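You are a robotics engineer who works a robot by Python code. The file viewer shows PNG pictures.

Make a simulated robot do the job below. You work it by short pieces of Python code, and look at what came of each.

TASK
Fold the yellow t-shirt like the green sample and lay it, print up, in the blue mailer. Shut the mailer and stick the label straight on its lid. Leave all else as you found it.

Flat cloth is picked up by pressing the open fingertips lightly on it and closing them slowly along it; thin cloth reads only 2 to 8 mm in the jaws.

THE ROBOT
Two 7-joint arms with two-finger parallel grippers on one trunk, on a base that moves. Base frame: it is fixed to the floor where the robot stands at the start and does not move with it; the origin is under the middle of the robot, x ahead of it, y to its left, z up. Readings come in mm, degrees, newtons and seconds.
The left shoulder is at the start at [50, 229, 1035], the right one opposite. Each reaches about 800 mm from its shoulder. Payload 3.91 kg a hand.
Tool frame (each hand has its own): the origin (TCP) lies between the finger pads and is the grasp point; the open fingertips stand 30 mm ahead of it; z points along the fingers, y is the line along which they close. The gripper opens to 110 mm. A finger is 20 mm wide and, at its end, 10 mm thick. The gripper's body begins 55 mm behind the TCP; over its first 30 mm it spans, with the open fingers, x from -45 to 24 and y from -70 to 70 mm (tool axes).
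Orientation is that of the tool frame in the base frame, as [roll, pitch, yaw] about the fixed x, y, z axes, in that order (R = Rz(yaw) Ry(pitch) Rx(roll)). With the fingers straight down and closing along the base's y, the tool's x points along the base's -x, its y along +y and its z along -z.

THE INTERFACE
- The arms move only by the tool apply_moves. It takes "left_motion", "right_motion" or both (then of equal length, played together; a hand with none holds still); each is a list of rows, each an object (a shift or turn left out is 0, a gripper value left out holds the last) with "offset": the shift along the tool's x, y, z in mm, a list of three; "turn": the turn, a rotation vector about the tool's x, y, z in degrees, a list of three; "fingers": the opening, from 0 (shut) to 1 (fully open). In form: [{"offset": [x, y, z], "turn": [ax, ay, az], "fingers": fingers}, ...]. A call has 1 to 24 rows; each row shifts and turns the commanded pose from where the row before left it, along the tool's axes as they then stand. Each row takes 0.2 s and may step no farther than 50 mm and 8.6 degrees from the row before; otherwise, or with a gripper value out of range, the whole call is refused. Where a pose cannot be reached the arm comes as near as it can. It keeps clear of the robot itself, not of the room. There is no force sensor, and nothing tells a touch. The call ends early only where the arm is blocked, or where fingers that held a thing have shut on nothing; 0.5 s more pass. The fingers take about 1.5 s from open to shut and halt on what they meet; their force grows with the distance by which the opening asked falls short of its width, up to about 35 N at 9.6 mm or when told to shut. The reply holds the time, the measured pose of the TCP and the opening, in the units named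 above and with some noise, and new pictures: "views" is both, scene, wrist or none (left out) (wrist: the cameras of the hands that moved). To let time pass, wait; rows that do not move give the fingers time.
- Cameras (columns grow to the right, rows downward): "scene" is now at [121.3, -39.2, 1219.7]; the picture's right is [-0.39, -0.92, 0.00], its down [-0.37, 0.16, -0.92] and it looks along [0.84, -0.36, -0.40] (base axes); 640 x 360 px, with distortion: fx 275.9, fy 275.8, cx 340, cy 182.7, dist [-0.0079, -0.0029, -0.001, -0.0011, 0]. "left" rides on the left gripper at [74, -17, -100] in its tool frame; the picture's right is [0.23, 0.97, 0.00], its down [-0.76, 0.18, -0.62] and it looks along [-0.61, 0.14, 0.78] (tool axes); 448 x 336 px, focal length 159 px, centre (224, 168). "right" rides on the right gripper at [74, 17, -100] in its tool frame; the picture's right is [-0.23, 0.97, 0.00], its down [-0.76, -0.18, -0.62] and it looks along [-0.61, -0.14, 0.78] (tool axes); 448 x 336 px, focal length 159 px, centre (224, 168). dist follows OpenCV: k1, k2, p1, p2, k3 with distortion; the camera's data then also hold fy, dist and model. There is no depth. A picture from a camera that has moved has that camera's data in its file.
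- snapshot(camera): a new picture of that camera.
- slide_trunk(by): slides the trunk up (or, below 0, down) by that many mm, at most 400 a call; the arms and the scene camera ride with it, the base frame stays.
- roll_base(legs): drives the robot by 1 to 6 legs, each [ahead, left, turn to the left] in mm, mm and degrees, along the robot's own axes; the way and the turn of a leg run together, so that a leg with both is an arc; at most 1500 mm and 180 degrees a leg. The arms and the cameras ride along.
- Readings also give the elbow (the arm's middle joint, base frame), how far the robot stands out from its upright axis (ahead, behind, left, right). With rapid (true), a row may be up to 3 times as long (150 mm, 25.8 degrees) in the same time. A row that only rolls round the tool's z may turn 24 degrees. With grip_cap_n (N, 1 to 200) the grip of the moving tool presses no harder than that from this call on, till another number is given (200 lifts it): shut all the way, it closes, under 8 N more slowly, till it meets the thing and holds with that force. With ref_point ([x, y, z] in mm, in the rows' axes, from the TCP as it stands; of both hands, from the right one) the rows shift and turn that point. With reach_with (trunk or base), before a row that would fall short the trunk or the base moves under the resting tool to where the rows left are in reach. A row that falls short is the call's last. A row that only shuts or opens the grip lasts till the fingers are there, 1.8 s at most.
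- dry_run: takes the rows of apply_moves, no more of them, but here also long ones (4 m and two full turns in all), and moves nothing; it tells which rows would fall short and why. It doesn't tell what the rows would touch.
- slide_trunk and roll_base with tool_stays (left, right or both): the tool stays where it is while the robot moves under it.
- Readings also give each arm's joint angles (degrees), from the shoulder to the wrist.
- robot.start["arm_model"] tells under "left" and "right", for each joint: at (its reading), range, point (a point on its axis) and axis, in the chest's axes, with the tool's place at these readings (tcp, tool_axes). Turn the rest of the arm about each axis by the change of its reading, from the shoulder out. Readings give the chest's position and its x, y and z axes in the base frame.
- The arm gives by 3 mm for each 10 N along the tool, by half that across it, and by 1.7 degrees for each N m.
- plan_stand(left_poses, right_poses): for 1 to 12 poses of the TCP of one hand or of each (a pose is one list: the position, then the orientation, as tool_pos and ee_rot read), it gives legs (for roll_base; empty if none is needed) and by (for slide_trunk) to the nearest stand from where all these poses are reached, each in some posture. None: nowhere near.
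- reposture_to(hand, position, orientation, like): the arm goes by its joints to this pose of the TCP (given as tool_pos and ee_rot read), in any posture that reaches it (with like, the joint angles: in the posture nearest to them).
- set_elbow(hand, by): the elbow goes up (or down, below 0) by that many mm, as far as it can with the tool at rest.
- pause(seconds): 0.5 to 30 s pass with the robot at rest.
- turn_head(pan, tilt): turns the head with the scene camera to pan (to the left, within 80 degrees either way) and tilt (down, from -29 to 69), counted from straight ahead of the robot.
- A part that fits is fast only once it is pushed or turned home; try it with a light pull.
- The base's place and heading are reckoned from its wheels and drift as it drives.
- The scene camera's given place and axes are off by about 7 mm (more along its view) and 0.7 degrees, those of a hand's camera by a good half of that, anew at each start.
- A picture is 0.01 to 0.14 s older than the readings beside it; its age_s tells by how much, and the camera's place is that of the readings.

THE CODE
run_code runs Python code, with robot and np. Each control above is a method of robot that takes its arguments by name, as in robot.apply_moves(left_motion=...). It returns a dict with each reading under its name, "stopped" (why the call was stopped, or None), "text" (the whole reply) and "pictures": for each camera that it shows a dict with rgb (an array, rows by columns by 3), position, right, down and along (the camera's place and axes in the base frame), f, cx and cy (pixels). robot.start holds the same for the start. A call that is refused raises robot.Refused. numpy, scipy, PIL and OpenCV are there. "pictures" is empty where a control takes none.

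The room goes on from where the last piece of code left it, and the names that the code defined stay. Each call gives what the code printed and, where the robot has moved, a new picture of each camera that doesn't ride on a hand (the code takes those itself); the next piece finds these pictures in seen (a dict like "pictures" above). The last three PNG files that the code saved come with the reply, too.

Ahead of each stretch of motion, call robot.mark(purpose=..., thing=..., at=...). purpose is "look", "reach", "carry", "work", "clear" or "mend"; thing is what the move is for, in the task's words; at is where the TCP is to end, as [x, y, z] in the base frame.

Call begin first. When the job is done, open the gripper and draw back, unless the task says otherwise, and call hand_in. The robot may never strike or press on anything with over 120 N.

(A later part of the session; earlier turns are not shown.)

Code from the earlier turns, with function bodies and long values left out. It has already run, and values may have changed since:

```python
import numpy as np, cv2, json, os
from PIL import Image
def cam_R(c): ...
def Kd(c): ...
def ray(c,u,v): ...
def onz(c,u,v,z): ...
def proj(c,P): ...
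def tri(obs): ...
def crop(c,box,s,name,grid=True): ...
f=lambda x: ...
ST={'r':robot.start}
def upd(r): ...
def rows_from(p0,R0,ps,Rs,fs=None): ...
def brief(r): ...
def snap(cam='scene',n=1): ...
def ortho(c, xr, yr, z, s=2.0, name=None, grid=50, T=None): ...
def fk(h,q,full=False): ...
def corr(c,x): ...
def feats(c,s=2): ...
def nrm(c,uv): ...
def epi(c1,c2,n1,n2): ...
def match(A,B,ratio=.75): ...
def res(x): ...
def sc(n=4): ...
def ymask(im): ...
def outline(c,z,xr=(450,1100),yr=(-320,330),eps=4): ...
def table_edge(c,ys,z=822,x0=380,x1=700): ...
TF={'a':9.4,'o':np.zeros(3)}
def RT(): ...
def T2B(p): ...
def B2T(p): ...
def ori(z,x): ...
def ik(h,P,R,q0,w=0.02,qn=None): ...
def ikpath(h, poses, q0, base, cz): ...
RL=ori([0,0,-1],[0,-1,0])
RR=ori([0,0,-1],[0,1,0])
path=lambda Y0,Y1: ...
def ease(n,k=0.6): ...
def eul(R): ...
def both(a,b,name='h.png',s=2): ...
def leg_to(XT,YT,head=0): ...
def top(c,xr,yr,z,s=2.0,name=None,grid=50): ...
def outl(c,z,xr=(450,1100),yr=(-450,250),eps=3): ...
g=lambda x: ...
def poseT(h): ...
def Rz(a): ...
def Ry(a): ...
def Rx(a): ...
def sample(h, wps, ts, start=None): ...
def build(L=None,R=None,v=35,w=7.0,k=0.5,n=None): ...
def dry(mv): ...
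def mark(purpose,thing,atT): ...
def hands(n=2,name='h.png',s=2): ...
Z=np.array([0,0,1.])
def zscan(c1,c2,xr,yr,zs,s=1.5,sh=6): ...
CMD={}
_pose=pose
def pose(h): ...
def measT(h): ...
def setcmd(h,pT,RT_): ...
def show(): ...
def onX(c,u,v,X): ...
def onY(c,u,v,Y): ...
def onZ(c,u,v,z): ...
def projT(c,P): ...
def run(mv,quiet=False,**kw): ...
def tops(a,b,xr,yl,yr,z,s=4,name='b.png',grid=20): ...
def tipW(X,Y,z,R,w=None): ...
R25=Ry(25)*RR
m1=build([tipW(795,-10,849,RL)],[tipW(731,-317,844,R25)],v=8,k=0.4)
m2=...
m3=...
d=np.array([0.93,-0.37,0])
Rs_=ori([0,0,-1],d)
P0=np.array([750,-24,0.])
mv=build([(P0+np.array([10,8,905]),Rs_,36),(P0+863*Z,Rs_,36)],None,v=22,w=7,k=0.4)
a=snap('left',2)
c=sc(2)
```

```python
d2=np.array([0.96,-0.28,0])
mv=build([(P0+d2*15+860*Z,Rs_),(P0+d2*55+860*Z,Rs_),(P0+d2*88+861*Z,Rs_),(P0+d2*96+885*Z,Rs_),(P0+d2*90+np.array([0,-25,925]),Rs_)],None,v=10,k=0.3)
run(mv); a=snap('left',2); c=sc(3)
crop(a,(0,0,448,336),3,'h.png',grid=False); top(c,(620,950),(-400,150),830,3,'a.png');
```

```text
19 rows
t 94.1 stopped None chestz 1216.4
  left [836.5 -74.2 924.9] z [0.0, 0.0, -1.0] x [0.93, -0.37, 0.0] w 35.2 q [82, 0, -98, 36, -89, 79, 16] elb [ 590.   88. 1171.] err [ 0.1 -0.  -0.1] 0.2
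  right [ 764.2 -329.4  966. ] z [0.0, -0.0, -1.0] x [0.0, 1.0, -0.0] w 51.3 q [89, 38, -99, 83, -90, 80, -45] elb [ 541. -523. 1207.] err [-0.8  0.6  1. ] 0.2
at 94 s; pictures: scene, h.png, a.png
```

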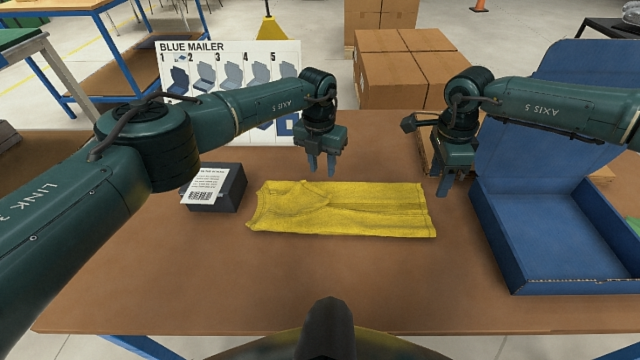

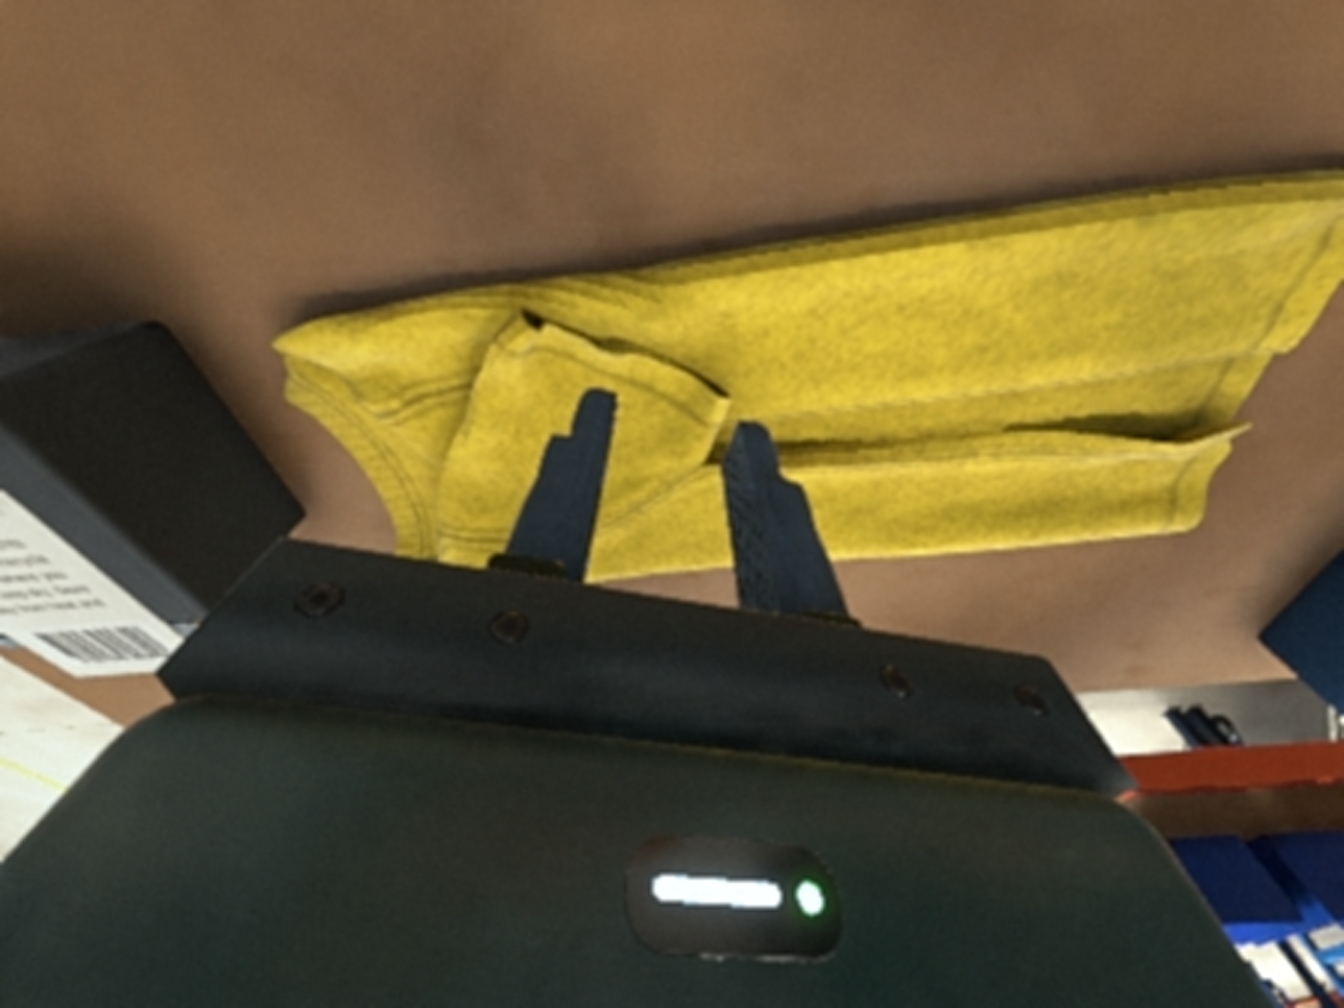

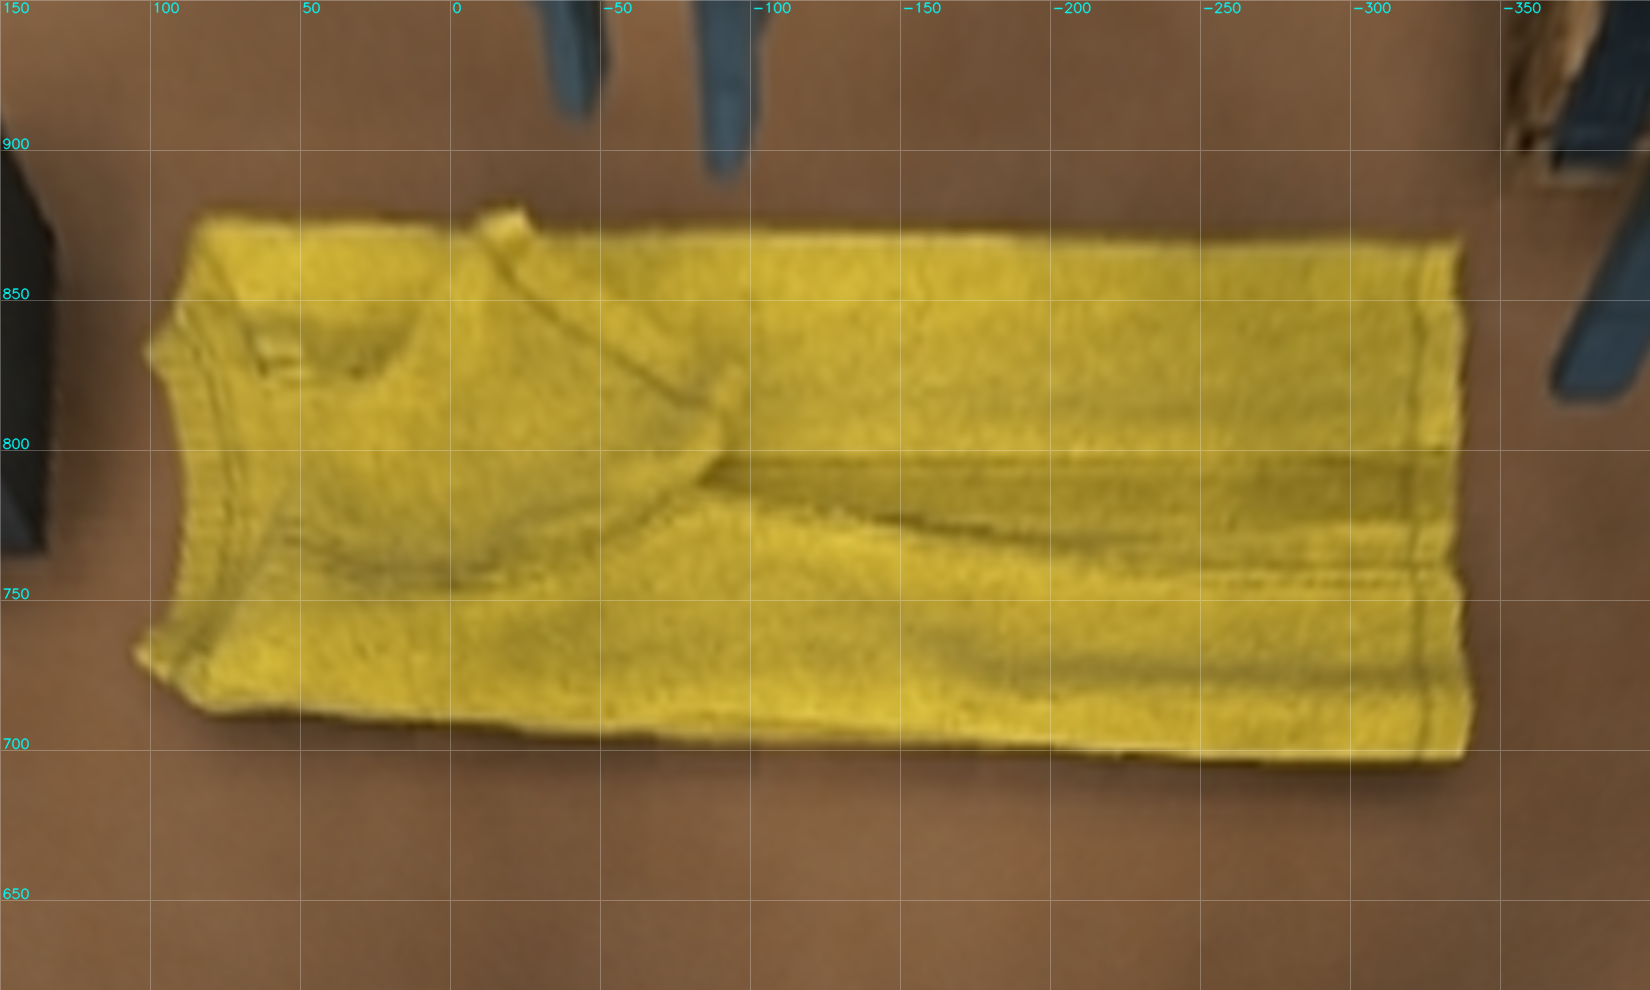

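```python
RF=ori([0,0,-1],[1,0,0]); RN=ori([0,0,-1],[-1,0,0])
def segd(a0,a1,b0,b1):
    t=np.linspace(0,1,25)[:,None]; A=a0+(a1-a0)*t;B=b0+(b1-b0)*t
    return np.min(np.linalg.norm(A[:,None]-B[None],axis=2))
def ik2(Ls,Rs,bases,cz,qL=None,qR=None):
    qL=np.array(qL if qL is not None else ST['r']['left_joint angles'],float);qR=np.array(qR if qR is not None else ST['r']['right_joint angles'],float)
    for l,r_,bs in zip(Ls,Rs,bases):
        o=np.array([bs[0],bs[1],cz],float)
        qL,eL=ik('left',l[0]-o,l[1],qL);qR,eR=ik('right',r_[0]-o,r_[1],qR)
        A=fk('left',qL,True);B=fk('right',qR,True)
        ca=[A[2][3],A[2][5],A[0]-55*A[1][:,2]];cb=[B[2][3],B[2][5],B[0]-55*B[1][:,2]]
        d=[round(segd(ca[i],ca[i+1],cb[j],cb[j+1])) for i in(0,1) for j in(0,1)]
        print(bs,'L',np.round(l[0]),np.round(qL).astype(int),'%.0f'%eL,'el',np.round(ca[0]+o),'| R',np.round(r_[0]),np.round(qR).astype(int),'%.0f'%eR,'el',np.round(cb[0]+o),d)
TF_=Ry(-8)*RF; TN_=Ry(-28)*RN
print(TN_.apply([0,0,1]),TN_.apply([1,0,0]))
def Wp(Y,h,t): return tipW(842,Y,822+h,Rx(-t)*TF_),tipW(724,Y,822+h,Rx(-t)*TN_)
print((Rx(-12)*RF).apply([0,0,1]))
seq=[(-318,60,0,-250),(-318,0,0,-250),(-250,125,0,-250),(-200,160,3,-250),(-40,160,8,-90),(20,90,12,-90),(50,22,12,-90),(85,25,12,-90)]
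for bx in (300,335):
    ik2([Wp(*s[:3])[0] for s in seq],[Wp(*s[:3])[1] for s in seq],[(bx,s[3]) for s in seq],1216); print()
```

```text
[ 0.5  0.  -0.9] [-0.9  0.  -0.5]
[ 0.  -0.2 -1. ]
(300, -250) L [ 838. -318.  912.] [  81   -6  -99   54 -100   74   63] 0 el [ 652.  -71. 1164.] | R [ 710. -318.  908.] [  89   24 -117  119 -134   73  -72] 0 el [ 639. -591. 1200.] [166, 164, 191, 146]
(300, -250) L [ 838. -318.  852.] [  74   -9 -100   46 -104   69   60] 0 el [ 640.  -87. 1128.] | R [ 710. -318.  848.] [  80   23 -119  112 -143   71  -71] 0 el [ 636. -585. 1154.] [163, 162, 191, 146]
(300, -250) L [ 838. -250.  977.] [ 87   9 -96  72 -98  80  64] 0 el [ 659.    7. 1200.] | R [ 710. -250.  973.] [  92   14 -107  115 -123   81  -73] 0 el [ 655. -537. 1223.] [168, 163, 190, 146]
(300, -250) L [ 838. -198. 1012.] [ 91  19 -94  81 -94  80  62] 0 el [ 649.   64. 1219.] | R [ 710. -199. 1008.] [  97    4 -103  106 -114   85  -75] 0 el [ 659. -479. 1249.] [164, 160, 190, 146]
(300, -90) L [ 838.  -36. 1011.] [ 90  23 -93  82 -93  76  61] 0 el [ 644.  239. 1213.] | R [ 710.  -36. 1008.] [  99    0 -106  103 -110   87  -76] 0 el [ 657. -299. 1261.] [163, 160, 190, 146]
(300, -90) L [838.  26. 941.] [ 82  33 -94  85 -96  66  54] 0 el [ 618.  290. 1175.] | R [710.  26. 938.] [  88  -15 -110   84 -115   87  -79] 0 el [ 645. -222. 1201.] [154, 154, 191, 146]
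(300, -90) L [838.  56. 873.] [ 75  34 -95  81 -99  60  49] 0 el [ 607.  298. 1143.] | R [710.  56. 870.] [  75  -21 -111   70 -125   85  -83] 0 el [ 622. -192. 1136.] [150, 150, 192, 146]
(300, -90) L [838.  91. 876.] [ 74  39 -94  82 -97  60  44] 0 el [ 593.  319. 1145.] | R [710.  91. 873.] [  57  -23  -90   62 -152   95  -98] 5 el [ 582. -180. 1064.] [148, 148, 193, 147]

(335, -250) L [ 838. -318.  912.] [  81   -2  -99   66 -103   75   71] 0 el [ 690.  -51. 1164.] | R [ 710. -318.  908.] [  88   24 -118  125 -137   77  -66] 0 el [ 675. -588. 1197.] [178, 172, 187, 146]
(335, -250) L [ 838. -318.  852.] [  74   -4 -101   60 -107   70   69] 0 el [ 680.  -62. 1128.] | R [ 710. -318.  848.] [  79   22 -121  118 -146   75  -65] 0 el [ 671. -582. 1151.] [176, 172, 187, 146]
(335, -250) L [ 838. -250.  977.] [ 88  12 -96  82 -99  80  71] 0 el [ 692.   23. 1202.] | R [ 710. -250.  973.] [  92   13 -107  121 -123   85  -67] 0 el [ 691. -530. 1223.] [178, 171, 185, 146]
(335, -250) L [ 838. -198. 1012.] [ 91  23 -95  90 -95  80  69] 0 el [ 679.   80. 1221.] | R [ 710. -199. 1008.] [  98    2 -104  112 -113   87  -68] 0 el [ 693. -471. 1253.] [174, 168, 185, 146]
(335, -90) L [ 838.  -36. 1011.] [ 90  26 -93  92 -94  76  67] 0 el [ 673.  256. 1216.] | R [ 710.  -36. 1008.] [ 101   -2 -106  109 -109   88  -70] 0 el [ 690. -290. 1267.] [173, 168, 186, 146]
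(335, -90) L [838.  26. 941.] [ 82  37 -95  95 -98  66  60] 0 el [ 643.  308. 1178.] | R [710.  26. 938.] [  89  -16 -110   90 -114   89  -73] 0 el [ 678. -216. 1205.] [165, 164, 188, 146]
(335, -90) L [838.  56. 873.] [  75   39  -97   91 -102   59   55] 0 el [ 629.  317. 1146.] | R [710.  56. 870.] [  75  -21 -112   76 -125   88  -77] 0 el [ 656. -190. 1137.] [161, 161, 190, 146]
(335, -90) L [838.  91. 876.] [  74   44  -96   92 -101   59   51] 0 el [ 613.  338. 1148.] | R [710.  91. 873.] [  53  -23  -90   67 -155  100  -95] 3 el [ 607. -180. 1050.] [156, 156, 193, 146]
at 94 s; pictures: none, as the robot has not moved
```

```python
mark('reach','yellow t-shirt (hem)',[838,-318,850])
def drive(XT,YT,head=0,**kw):
    lg=leg_to(XT,YT,head); old={h:_pose(h) for h in('left','right')}
    r=upd(robot.roll_base(legs=[lg],**kw)); CMD.clear()
    extra=[l for l in r['text'].split('\n') if not any(l.startswith(s) for s in('time','left_','right_','trunk travel','robot x','stands out','chest','head pan','left joints allow','right joints allow'))]
    x,y,a_=r['robot x, y, heading']; print('leg',np.round(lg,1),'base',B2T([x,y,0]),round(a_-TF['a'],1),extra); show(); return r
drive(300,-250,tool_stays='right')
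c=sc(3); top(c,(620,950),(-500,150),830,2.6,'a.png');
```

```text
leg [  67.6 -130.5   -0.1] base [ 300.8 -252.2    0. ] 0.1 []
t 97.8 stopped None chestz 1213.3
  left [ 903.5 -207.6  924.6] z [0.0, 0.0, -1.0] x [0.93, -0.37, 0.0] w 35.2 q [82, 0, -97, 37, -89, 80, 16] elb [ 657.  -44. 1169.] err [0. 0. 0.] 0.0
  right [ 763.6 -331.4  965.1] z [-0.0, -0.0, -1.0] x [0.0, 1.0, -0.0] w 51.3 q [90, 26, -100, 94, -91, 80, -21] elb [ 638. -599. 1208.] err [0. 0. 0.] 0.0
at 98 s; pictures: scene, a.png
```

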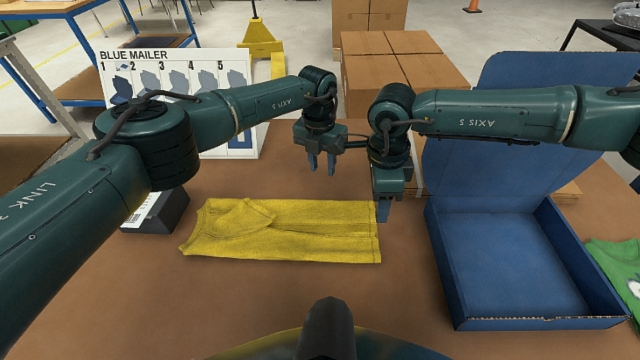

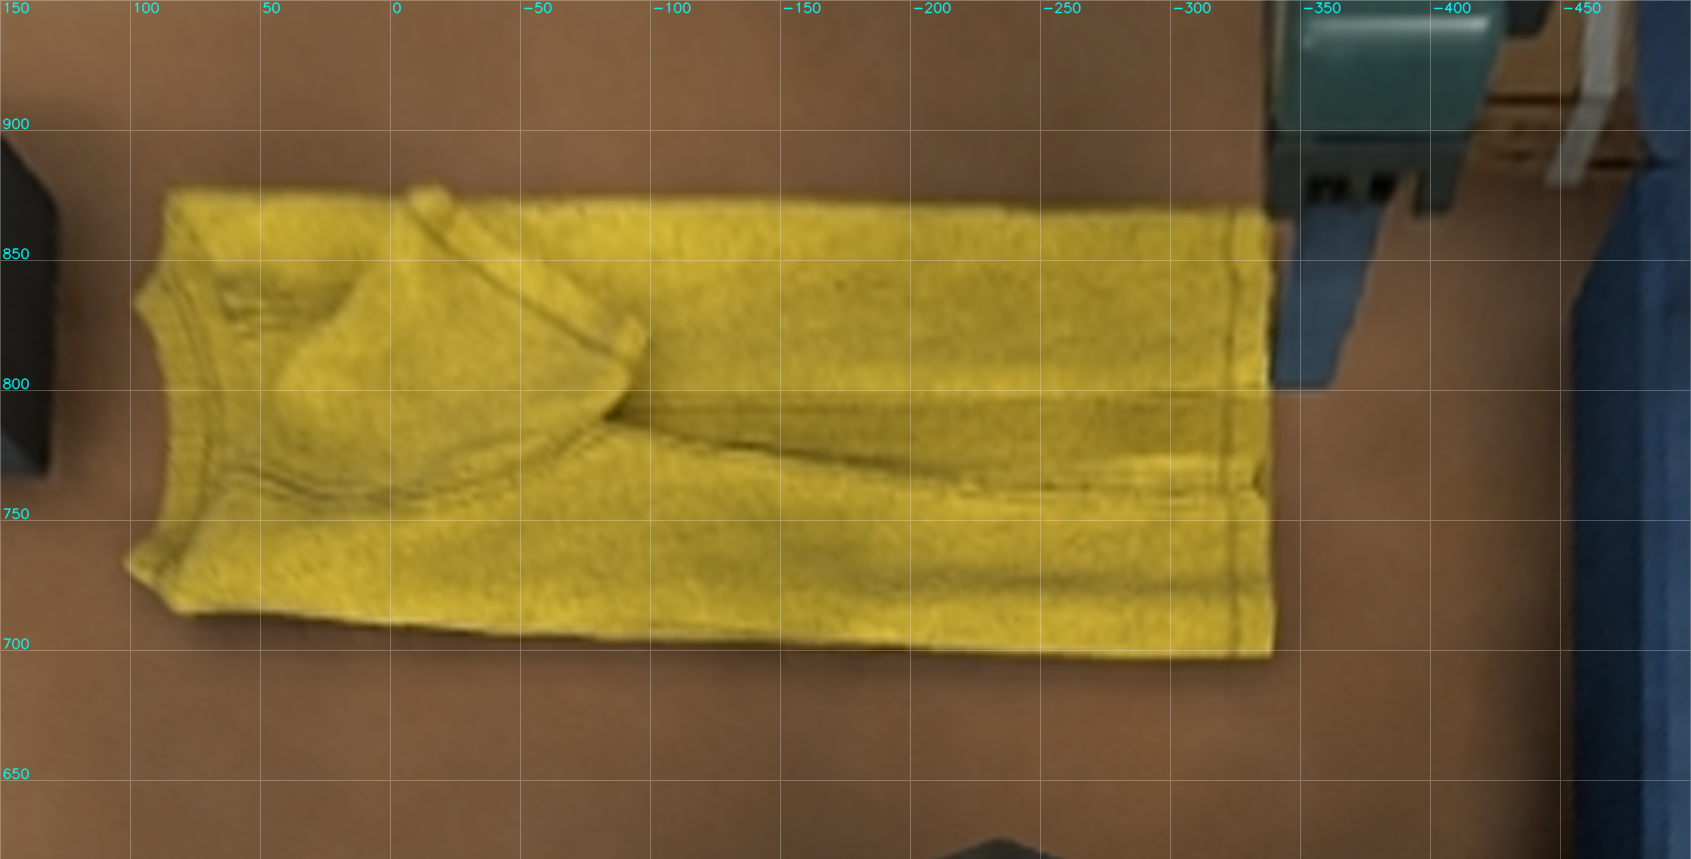

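```python
TF_=Ry(-5)*RF; TN_=Ry(-18)*RN
Lw=[tipW(885,-230,893,Rz(-12)*TF_,42),tipW(855,-290,885,Rz(-3)*TF_,42),tipW(843,-322,858,TF_,42)]
Rw=[tipW(735,-328,925,Ry(-10)*Rz(45)*RR,42),tipW(728,-323,890,Ry(-17)*Rz(82)*RR,42),tipW(728,-322,864,TN_,42)]
mv=build(Lw,Rw,v=25,w=7,k=0.3); dry(mv)
run(mv); a,b=hands(2)
top(a,(740,920),(-400,-240),826,5,'t1.png',20);top(b,(640,820),(-400,-240),833,5,'t2.png',20)
im=np.hstack([np.array(Image.open('t1.png')),np.array(Image.open('t2.png'))]);os.remove('t1.png');os.remove('t2.png');Image.fromarray(im).save('b.png')
```

```text
17 rows: every row is in reach
17 rows
t 101.6 stopped None chestz 1214.7
  left [ 839.8 -322.5  888. ] z [0.09, 0.0, -1.0] x [1.0, -0.0, 0.09] w 41.2 q [79, -9, -101, 46, -96, 73, 58] elb [ 647.  -91. 1152.] err [-0.6 -0.5  0.1] 0.2
  right [ 718.9 -322.   892.2] z [0.31, -0.0, -0.95] x [-0.95, -0.0, -0.31] w 42.6 q [89, 24, -117, 112, -121, 67, -82] elb [ 640. -593. 1201.] err [ 0.1  0.  -0.3] 0.2
at 102 s; pictures: scene, h.png, b.png
```

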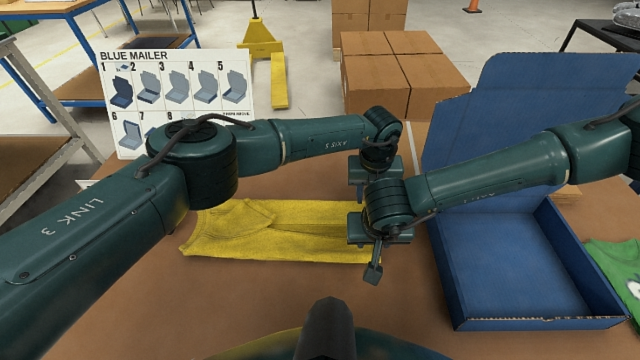

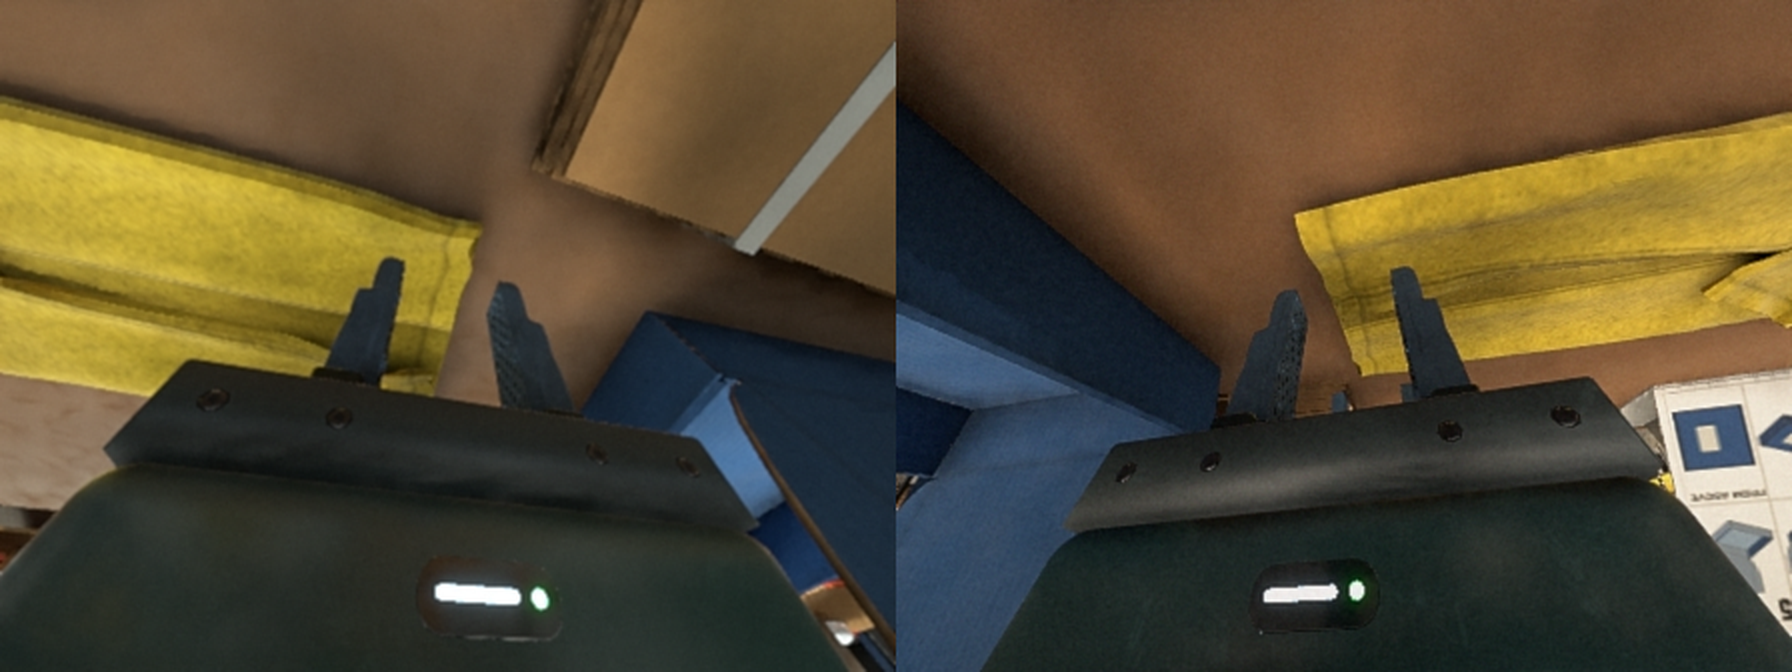

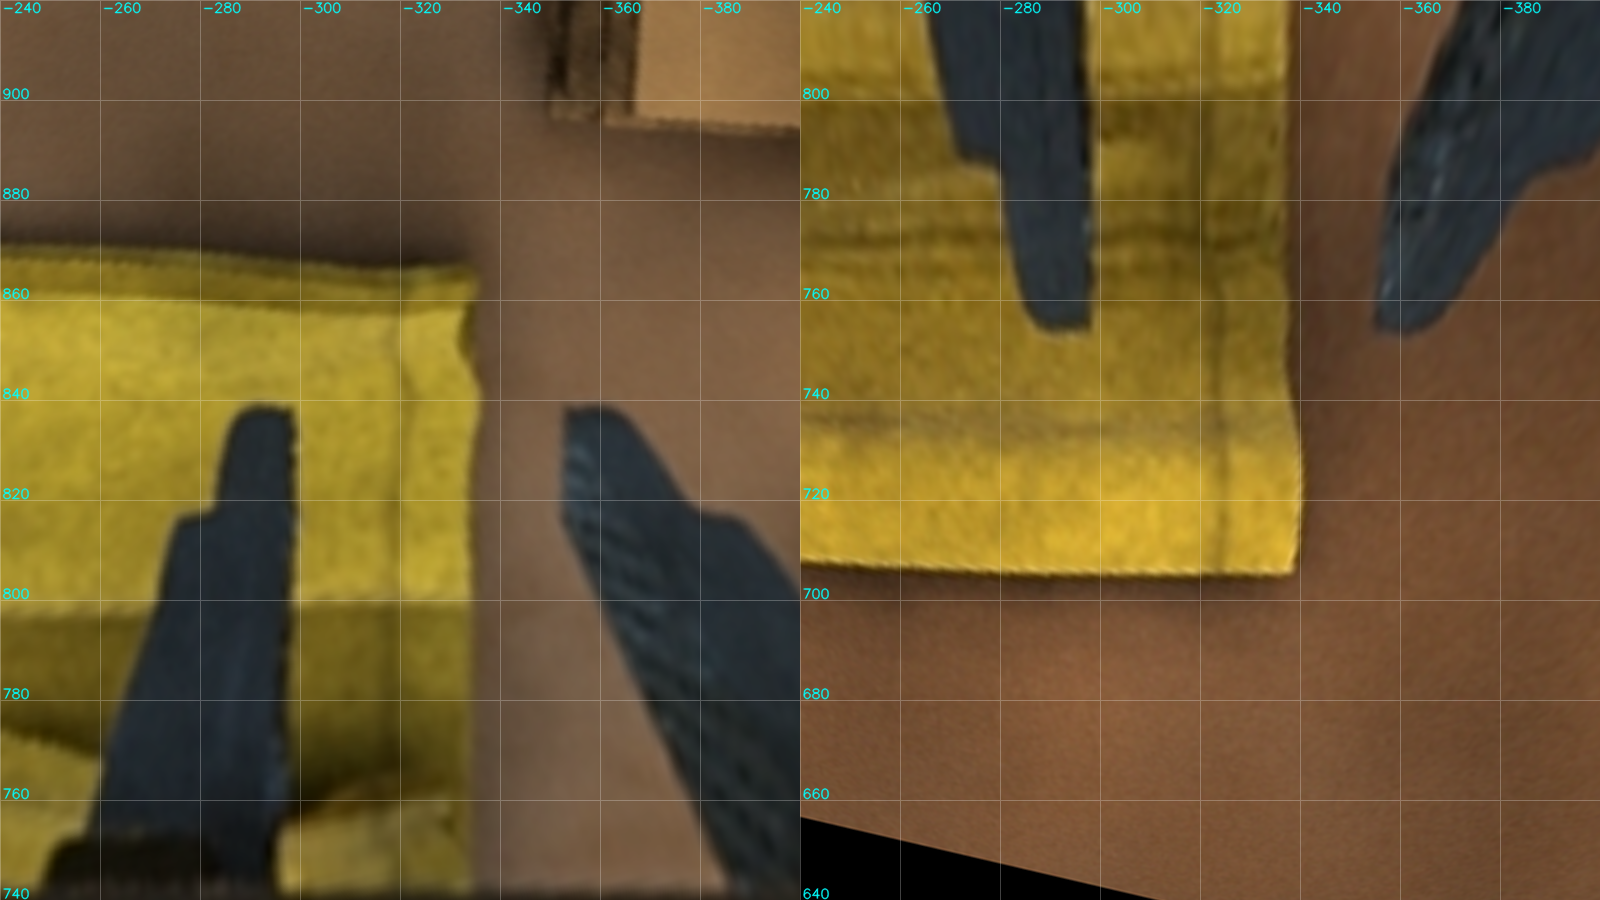

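```python
mv=build([tipW(842,-318,835,TF_),tipW(842,-318,818,TF_)],[tipW(731,-321,843,TN_),tipW(731,-321,828,TN_)],v=8,k=0.5)
run(mv); a,b=hands(2)
```

```text
7 rows
t 103.2 stopped None chestz 1214.9
  left [ 838.8 -318.5  850.3] z [0.09, 0.0, -1.0] x [1.0, -0.0, 0.09] w 40.9 q [75, -10, -103, 42, -97, 70, 56] elb [ 639.  -99. 1131.] err [-0.5 -0.5  2.4] 0.3
  right [ 721.6 -321.   858.6] z [0.31, 0.0, -0.95] x [-0.95, 0.0, -0.31] w 42.6 q [85, 23, -118, 108, -125, 64, -81] elb [ 641. -585. 1180.] err [-0.2 -0.   2.1] 0.2
at 103 s; pictures: scene, h.png
```

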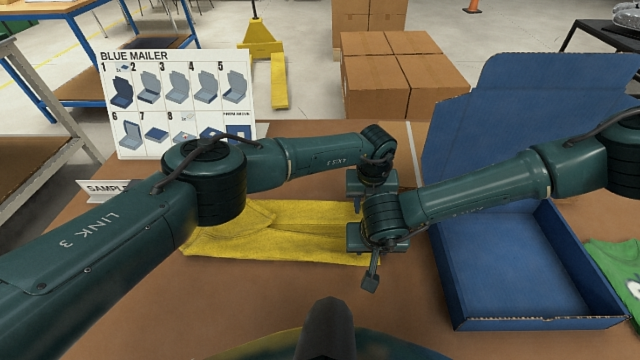

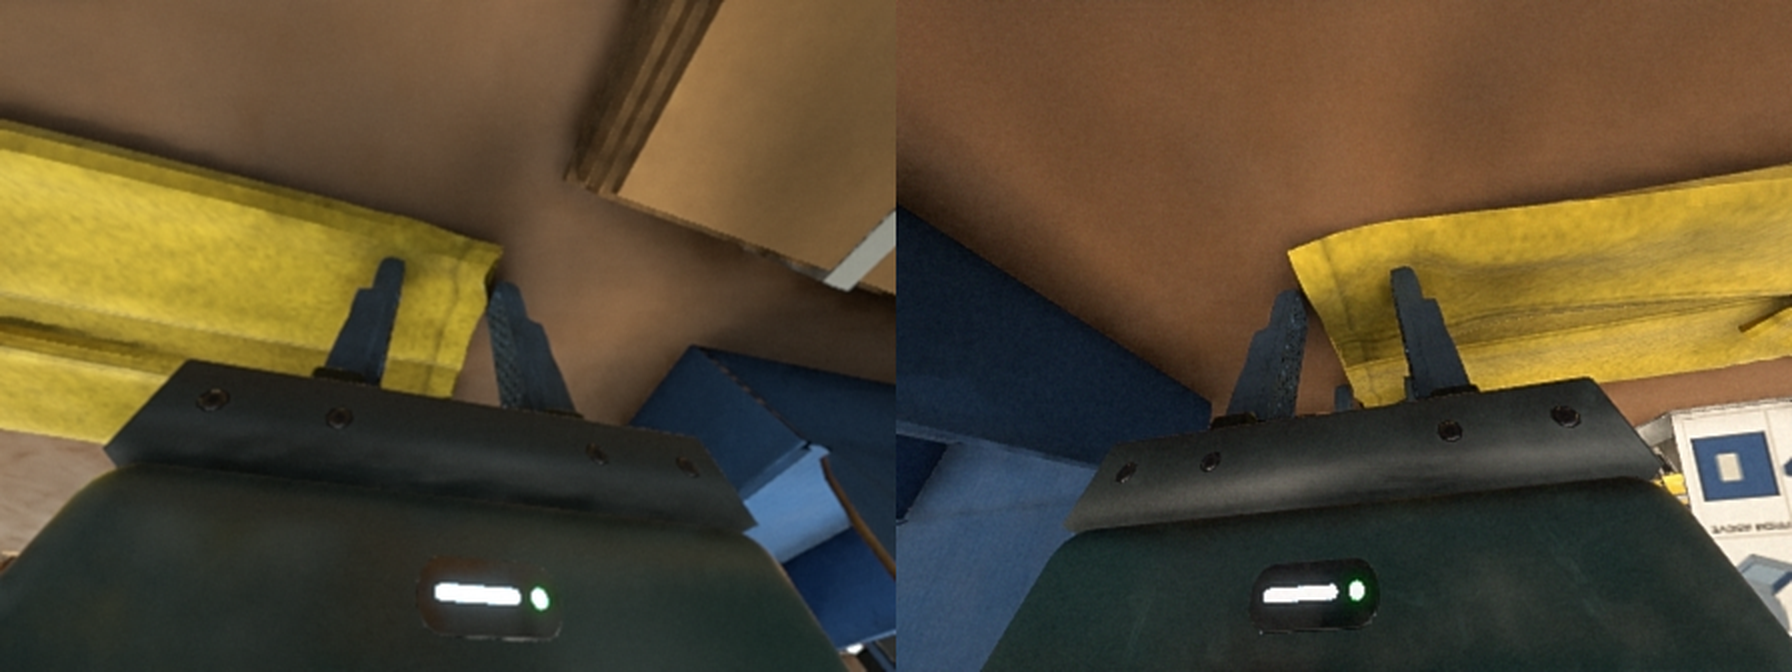

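```python
mark('work','yellow t-shirt',[839,-302,850])
Lw=[tipW(842,-318,816.5,Rx(3)*TF_,41),tipW(842,-310,817,Rx(3)*TF_,23),tipW(842,-302,817.5,Rx(3)*TF_,0)]
Rw=[tipW(731,-321,826.5,Rx(3)*TN_,42),tipW(731,-313,827,Rx(3)*TN_,24),tipW(731,-305,827.5,Rx(3)*TN_,0)]
m0=build(Lw[:1],Rw[:1],k=0,n=1)
for k in m0: m0[k][0].pop('fingers')
sv=dict(CMD)
for h,w in(('left',Lw[0]),('right',Rw[0])): setcmd(h,w[0],w[1])
m1=build(Lw[1:],Rw[1:],v=5,k=0,n=9); CMD.clear(); CMD.update(sv)
mv={k:m0[k]+m1[k]+[{'fingers':0.0}] for k in m0}
run(mv); a,b=hands(2)
```

```text
11 rows
t 105.6 stopped None chestz 1214.7
  left [ 838.9 -305.5  850.5] z [0.09, 0.05, -0.99] x [1.0, -0.01, 0.09] w 8.3 q [75, -10, -104, 43, -98, 71, 56] elb [ 641.  -94. 1134.] err [-0.5 -1.9  3.2] 0.4
  right [ 721.7 -306.8  858.2] z [0.31, 0.05, -0.95] x [-0.95, 0.02, -0.31] w 8.1 q [84, 22, -117, 107, -126, 62, -81] elb [ 641. -583. 1175.] err [ 0.  -0.3  2.2] 0.2
at 106 s; pictures: scene, h.png
```

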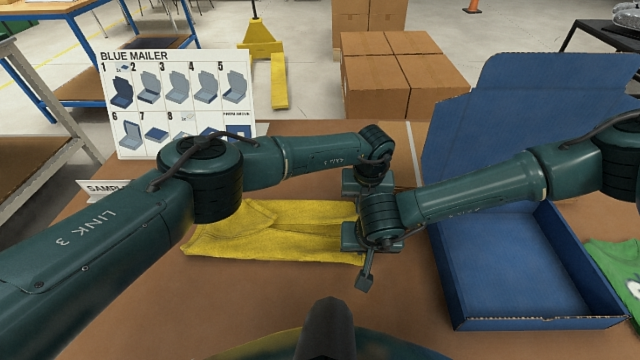

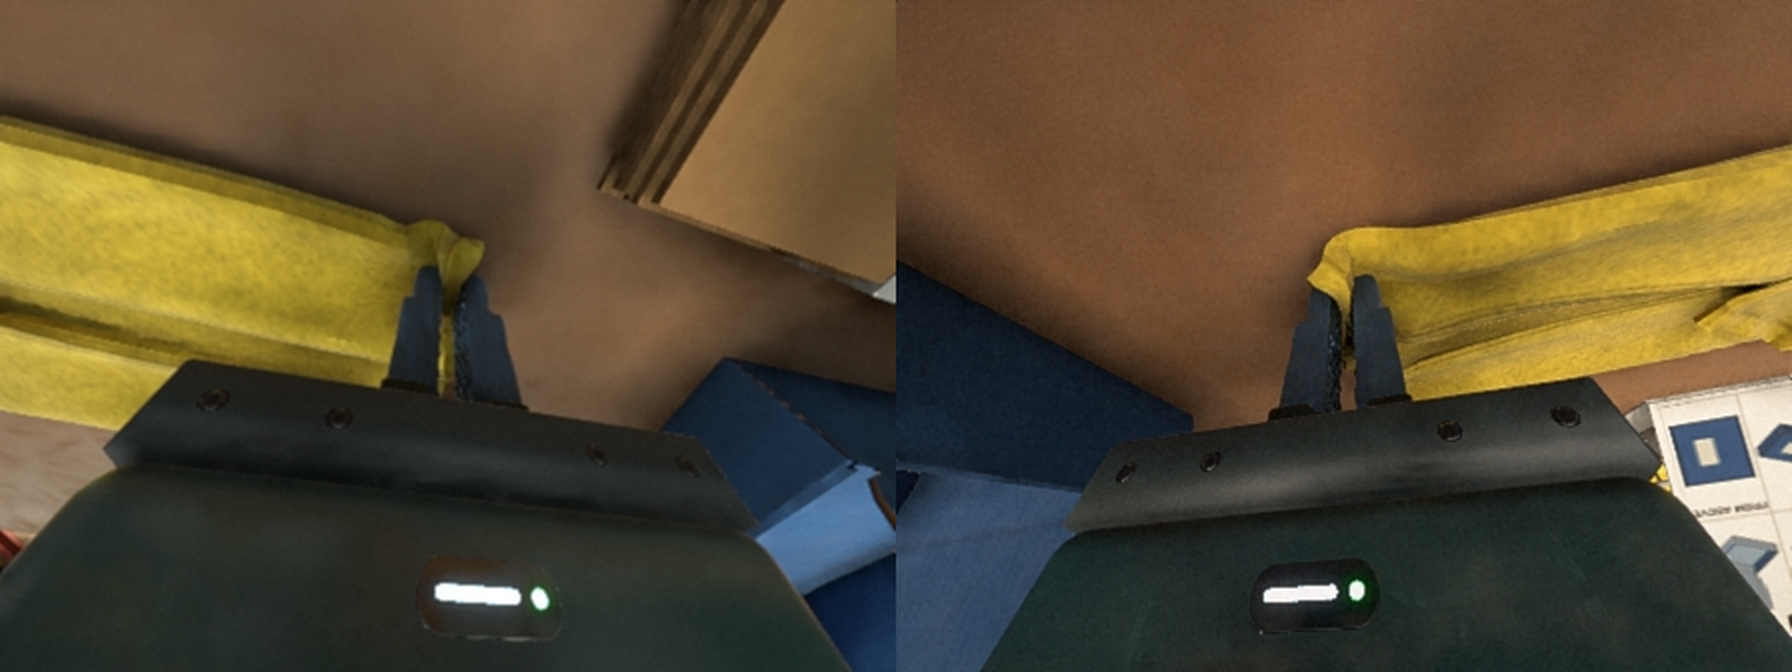

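```python
mark('work','yellow t-shirt',[845,55,875])
def Wp(Y,h,t,dx=0,w=None): return tipW(842+dx,Y+1.5,819+h,Rx(-t)*TF_,w),tipW(731+dx,Y-1.5,829+h,Rx(-t)*TN_,w)
seq=[(-301,25,-3,0),(-275,85,-2,1),(-222,137,0,3)]
mv=build([Wp(*s)[0] for s in seq],[Wp(*s)[1] for s in seq],v=18,k=0.5); dry(mv)
run(mv); a,b=hands(2); c=sc(2); crop(c,(120,100,520,340),4,'a.png')
```

```text
13 rows: every row is in reach
13 rows
t 108.7 stopped None chestz 1214.5
  left [ 842.7 -221.   985.9] z [0.09, -0.0, -1.0] x [1.0, -0.0, 0.09] w 6.9 q [90, 13, -97, 72, -92, 80, 60] elb [ 658.   26. 1211.] err [ 0.4 -0.5  0. ] 0.3
  right [ 724.8 -224.5  994.3] z [0.31, 0.01, -0.95] x [-0.95, 0.0, -0.31] w 7.1 q [97, 10, -104, 104, -105, 77, -84] elb [ 657. -517. 1247.] err [ 0.1 -1.  -0.2] 0.4
at 109 s; pictures: scene, h.png, a.png
```

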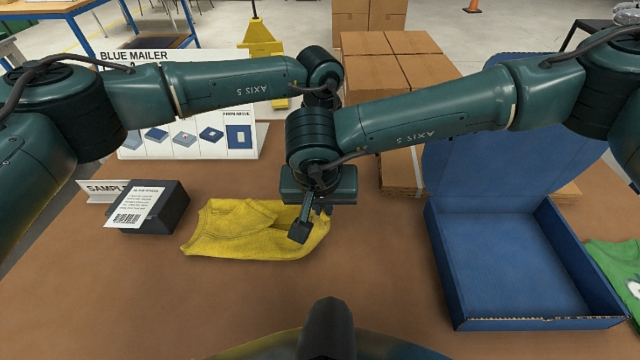

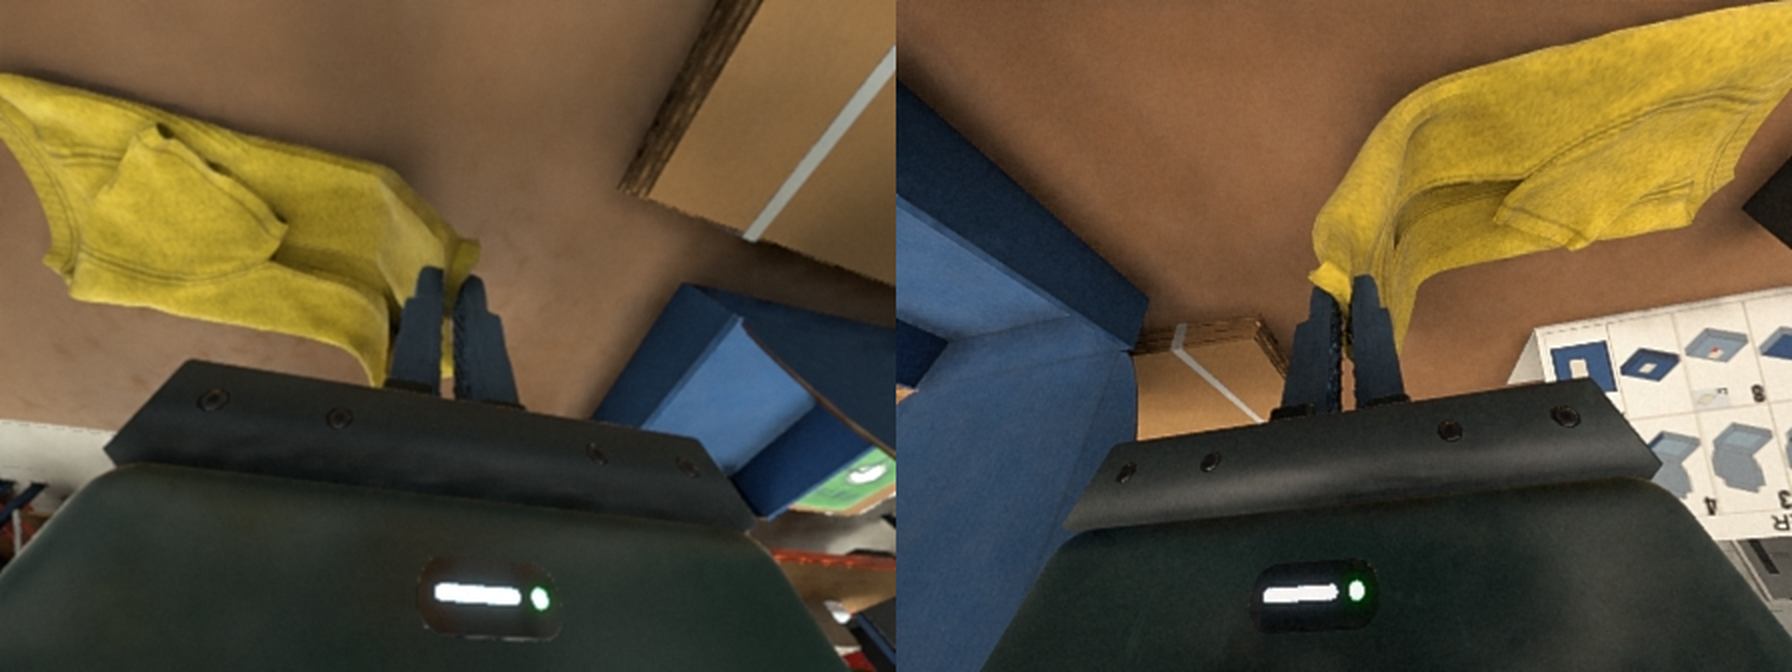

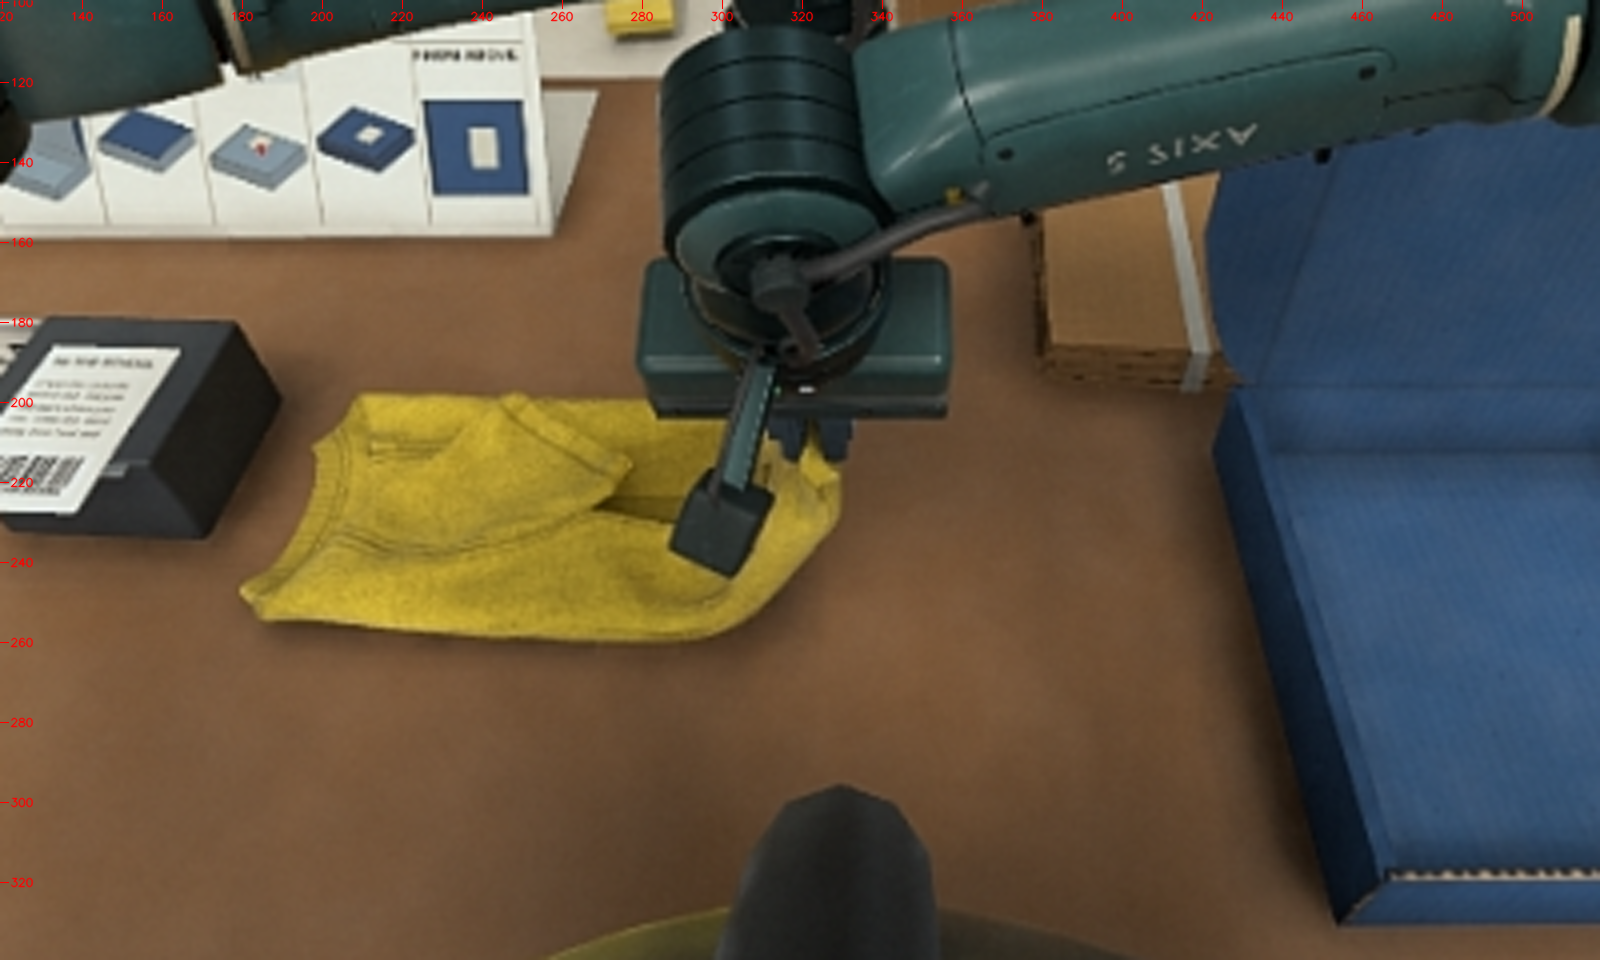

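```python
drive(303,-62)
a,b=hands(2); c=sc(3); top(c,(620,950),(-400,200),830,2.6,'a.png');
```

```text
leg [  2.3 190.3  -0.1] base [300.7 -56.5   0. ] 0.0 []
t 111.5 stopped None chestz 1214.7
  left [844.  -26.5 985.8] z [0.09, -0.0, -1.0] x [1.0, -0.0, 0.09] w 6.9 q [90, 13, -97, 72, -92, 80, 60] elb [ 659.  219. 1211.] err [0. 0. 0.] 0.0
  right [726.5 -29.2 994.3] z [0.31, -0.0, -0.95] x [-0.95, -0.0, -0.31] w 7.1 q [97, 10, -104, 103, -104, 77, -84] elb [ 660. -321. 1247.] err [0. 0. 0.] 0.0
at 112 s; pictures: scene, h.png, a.png
```

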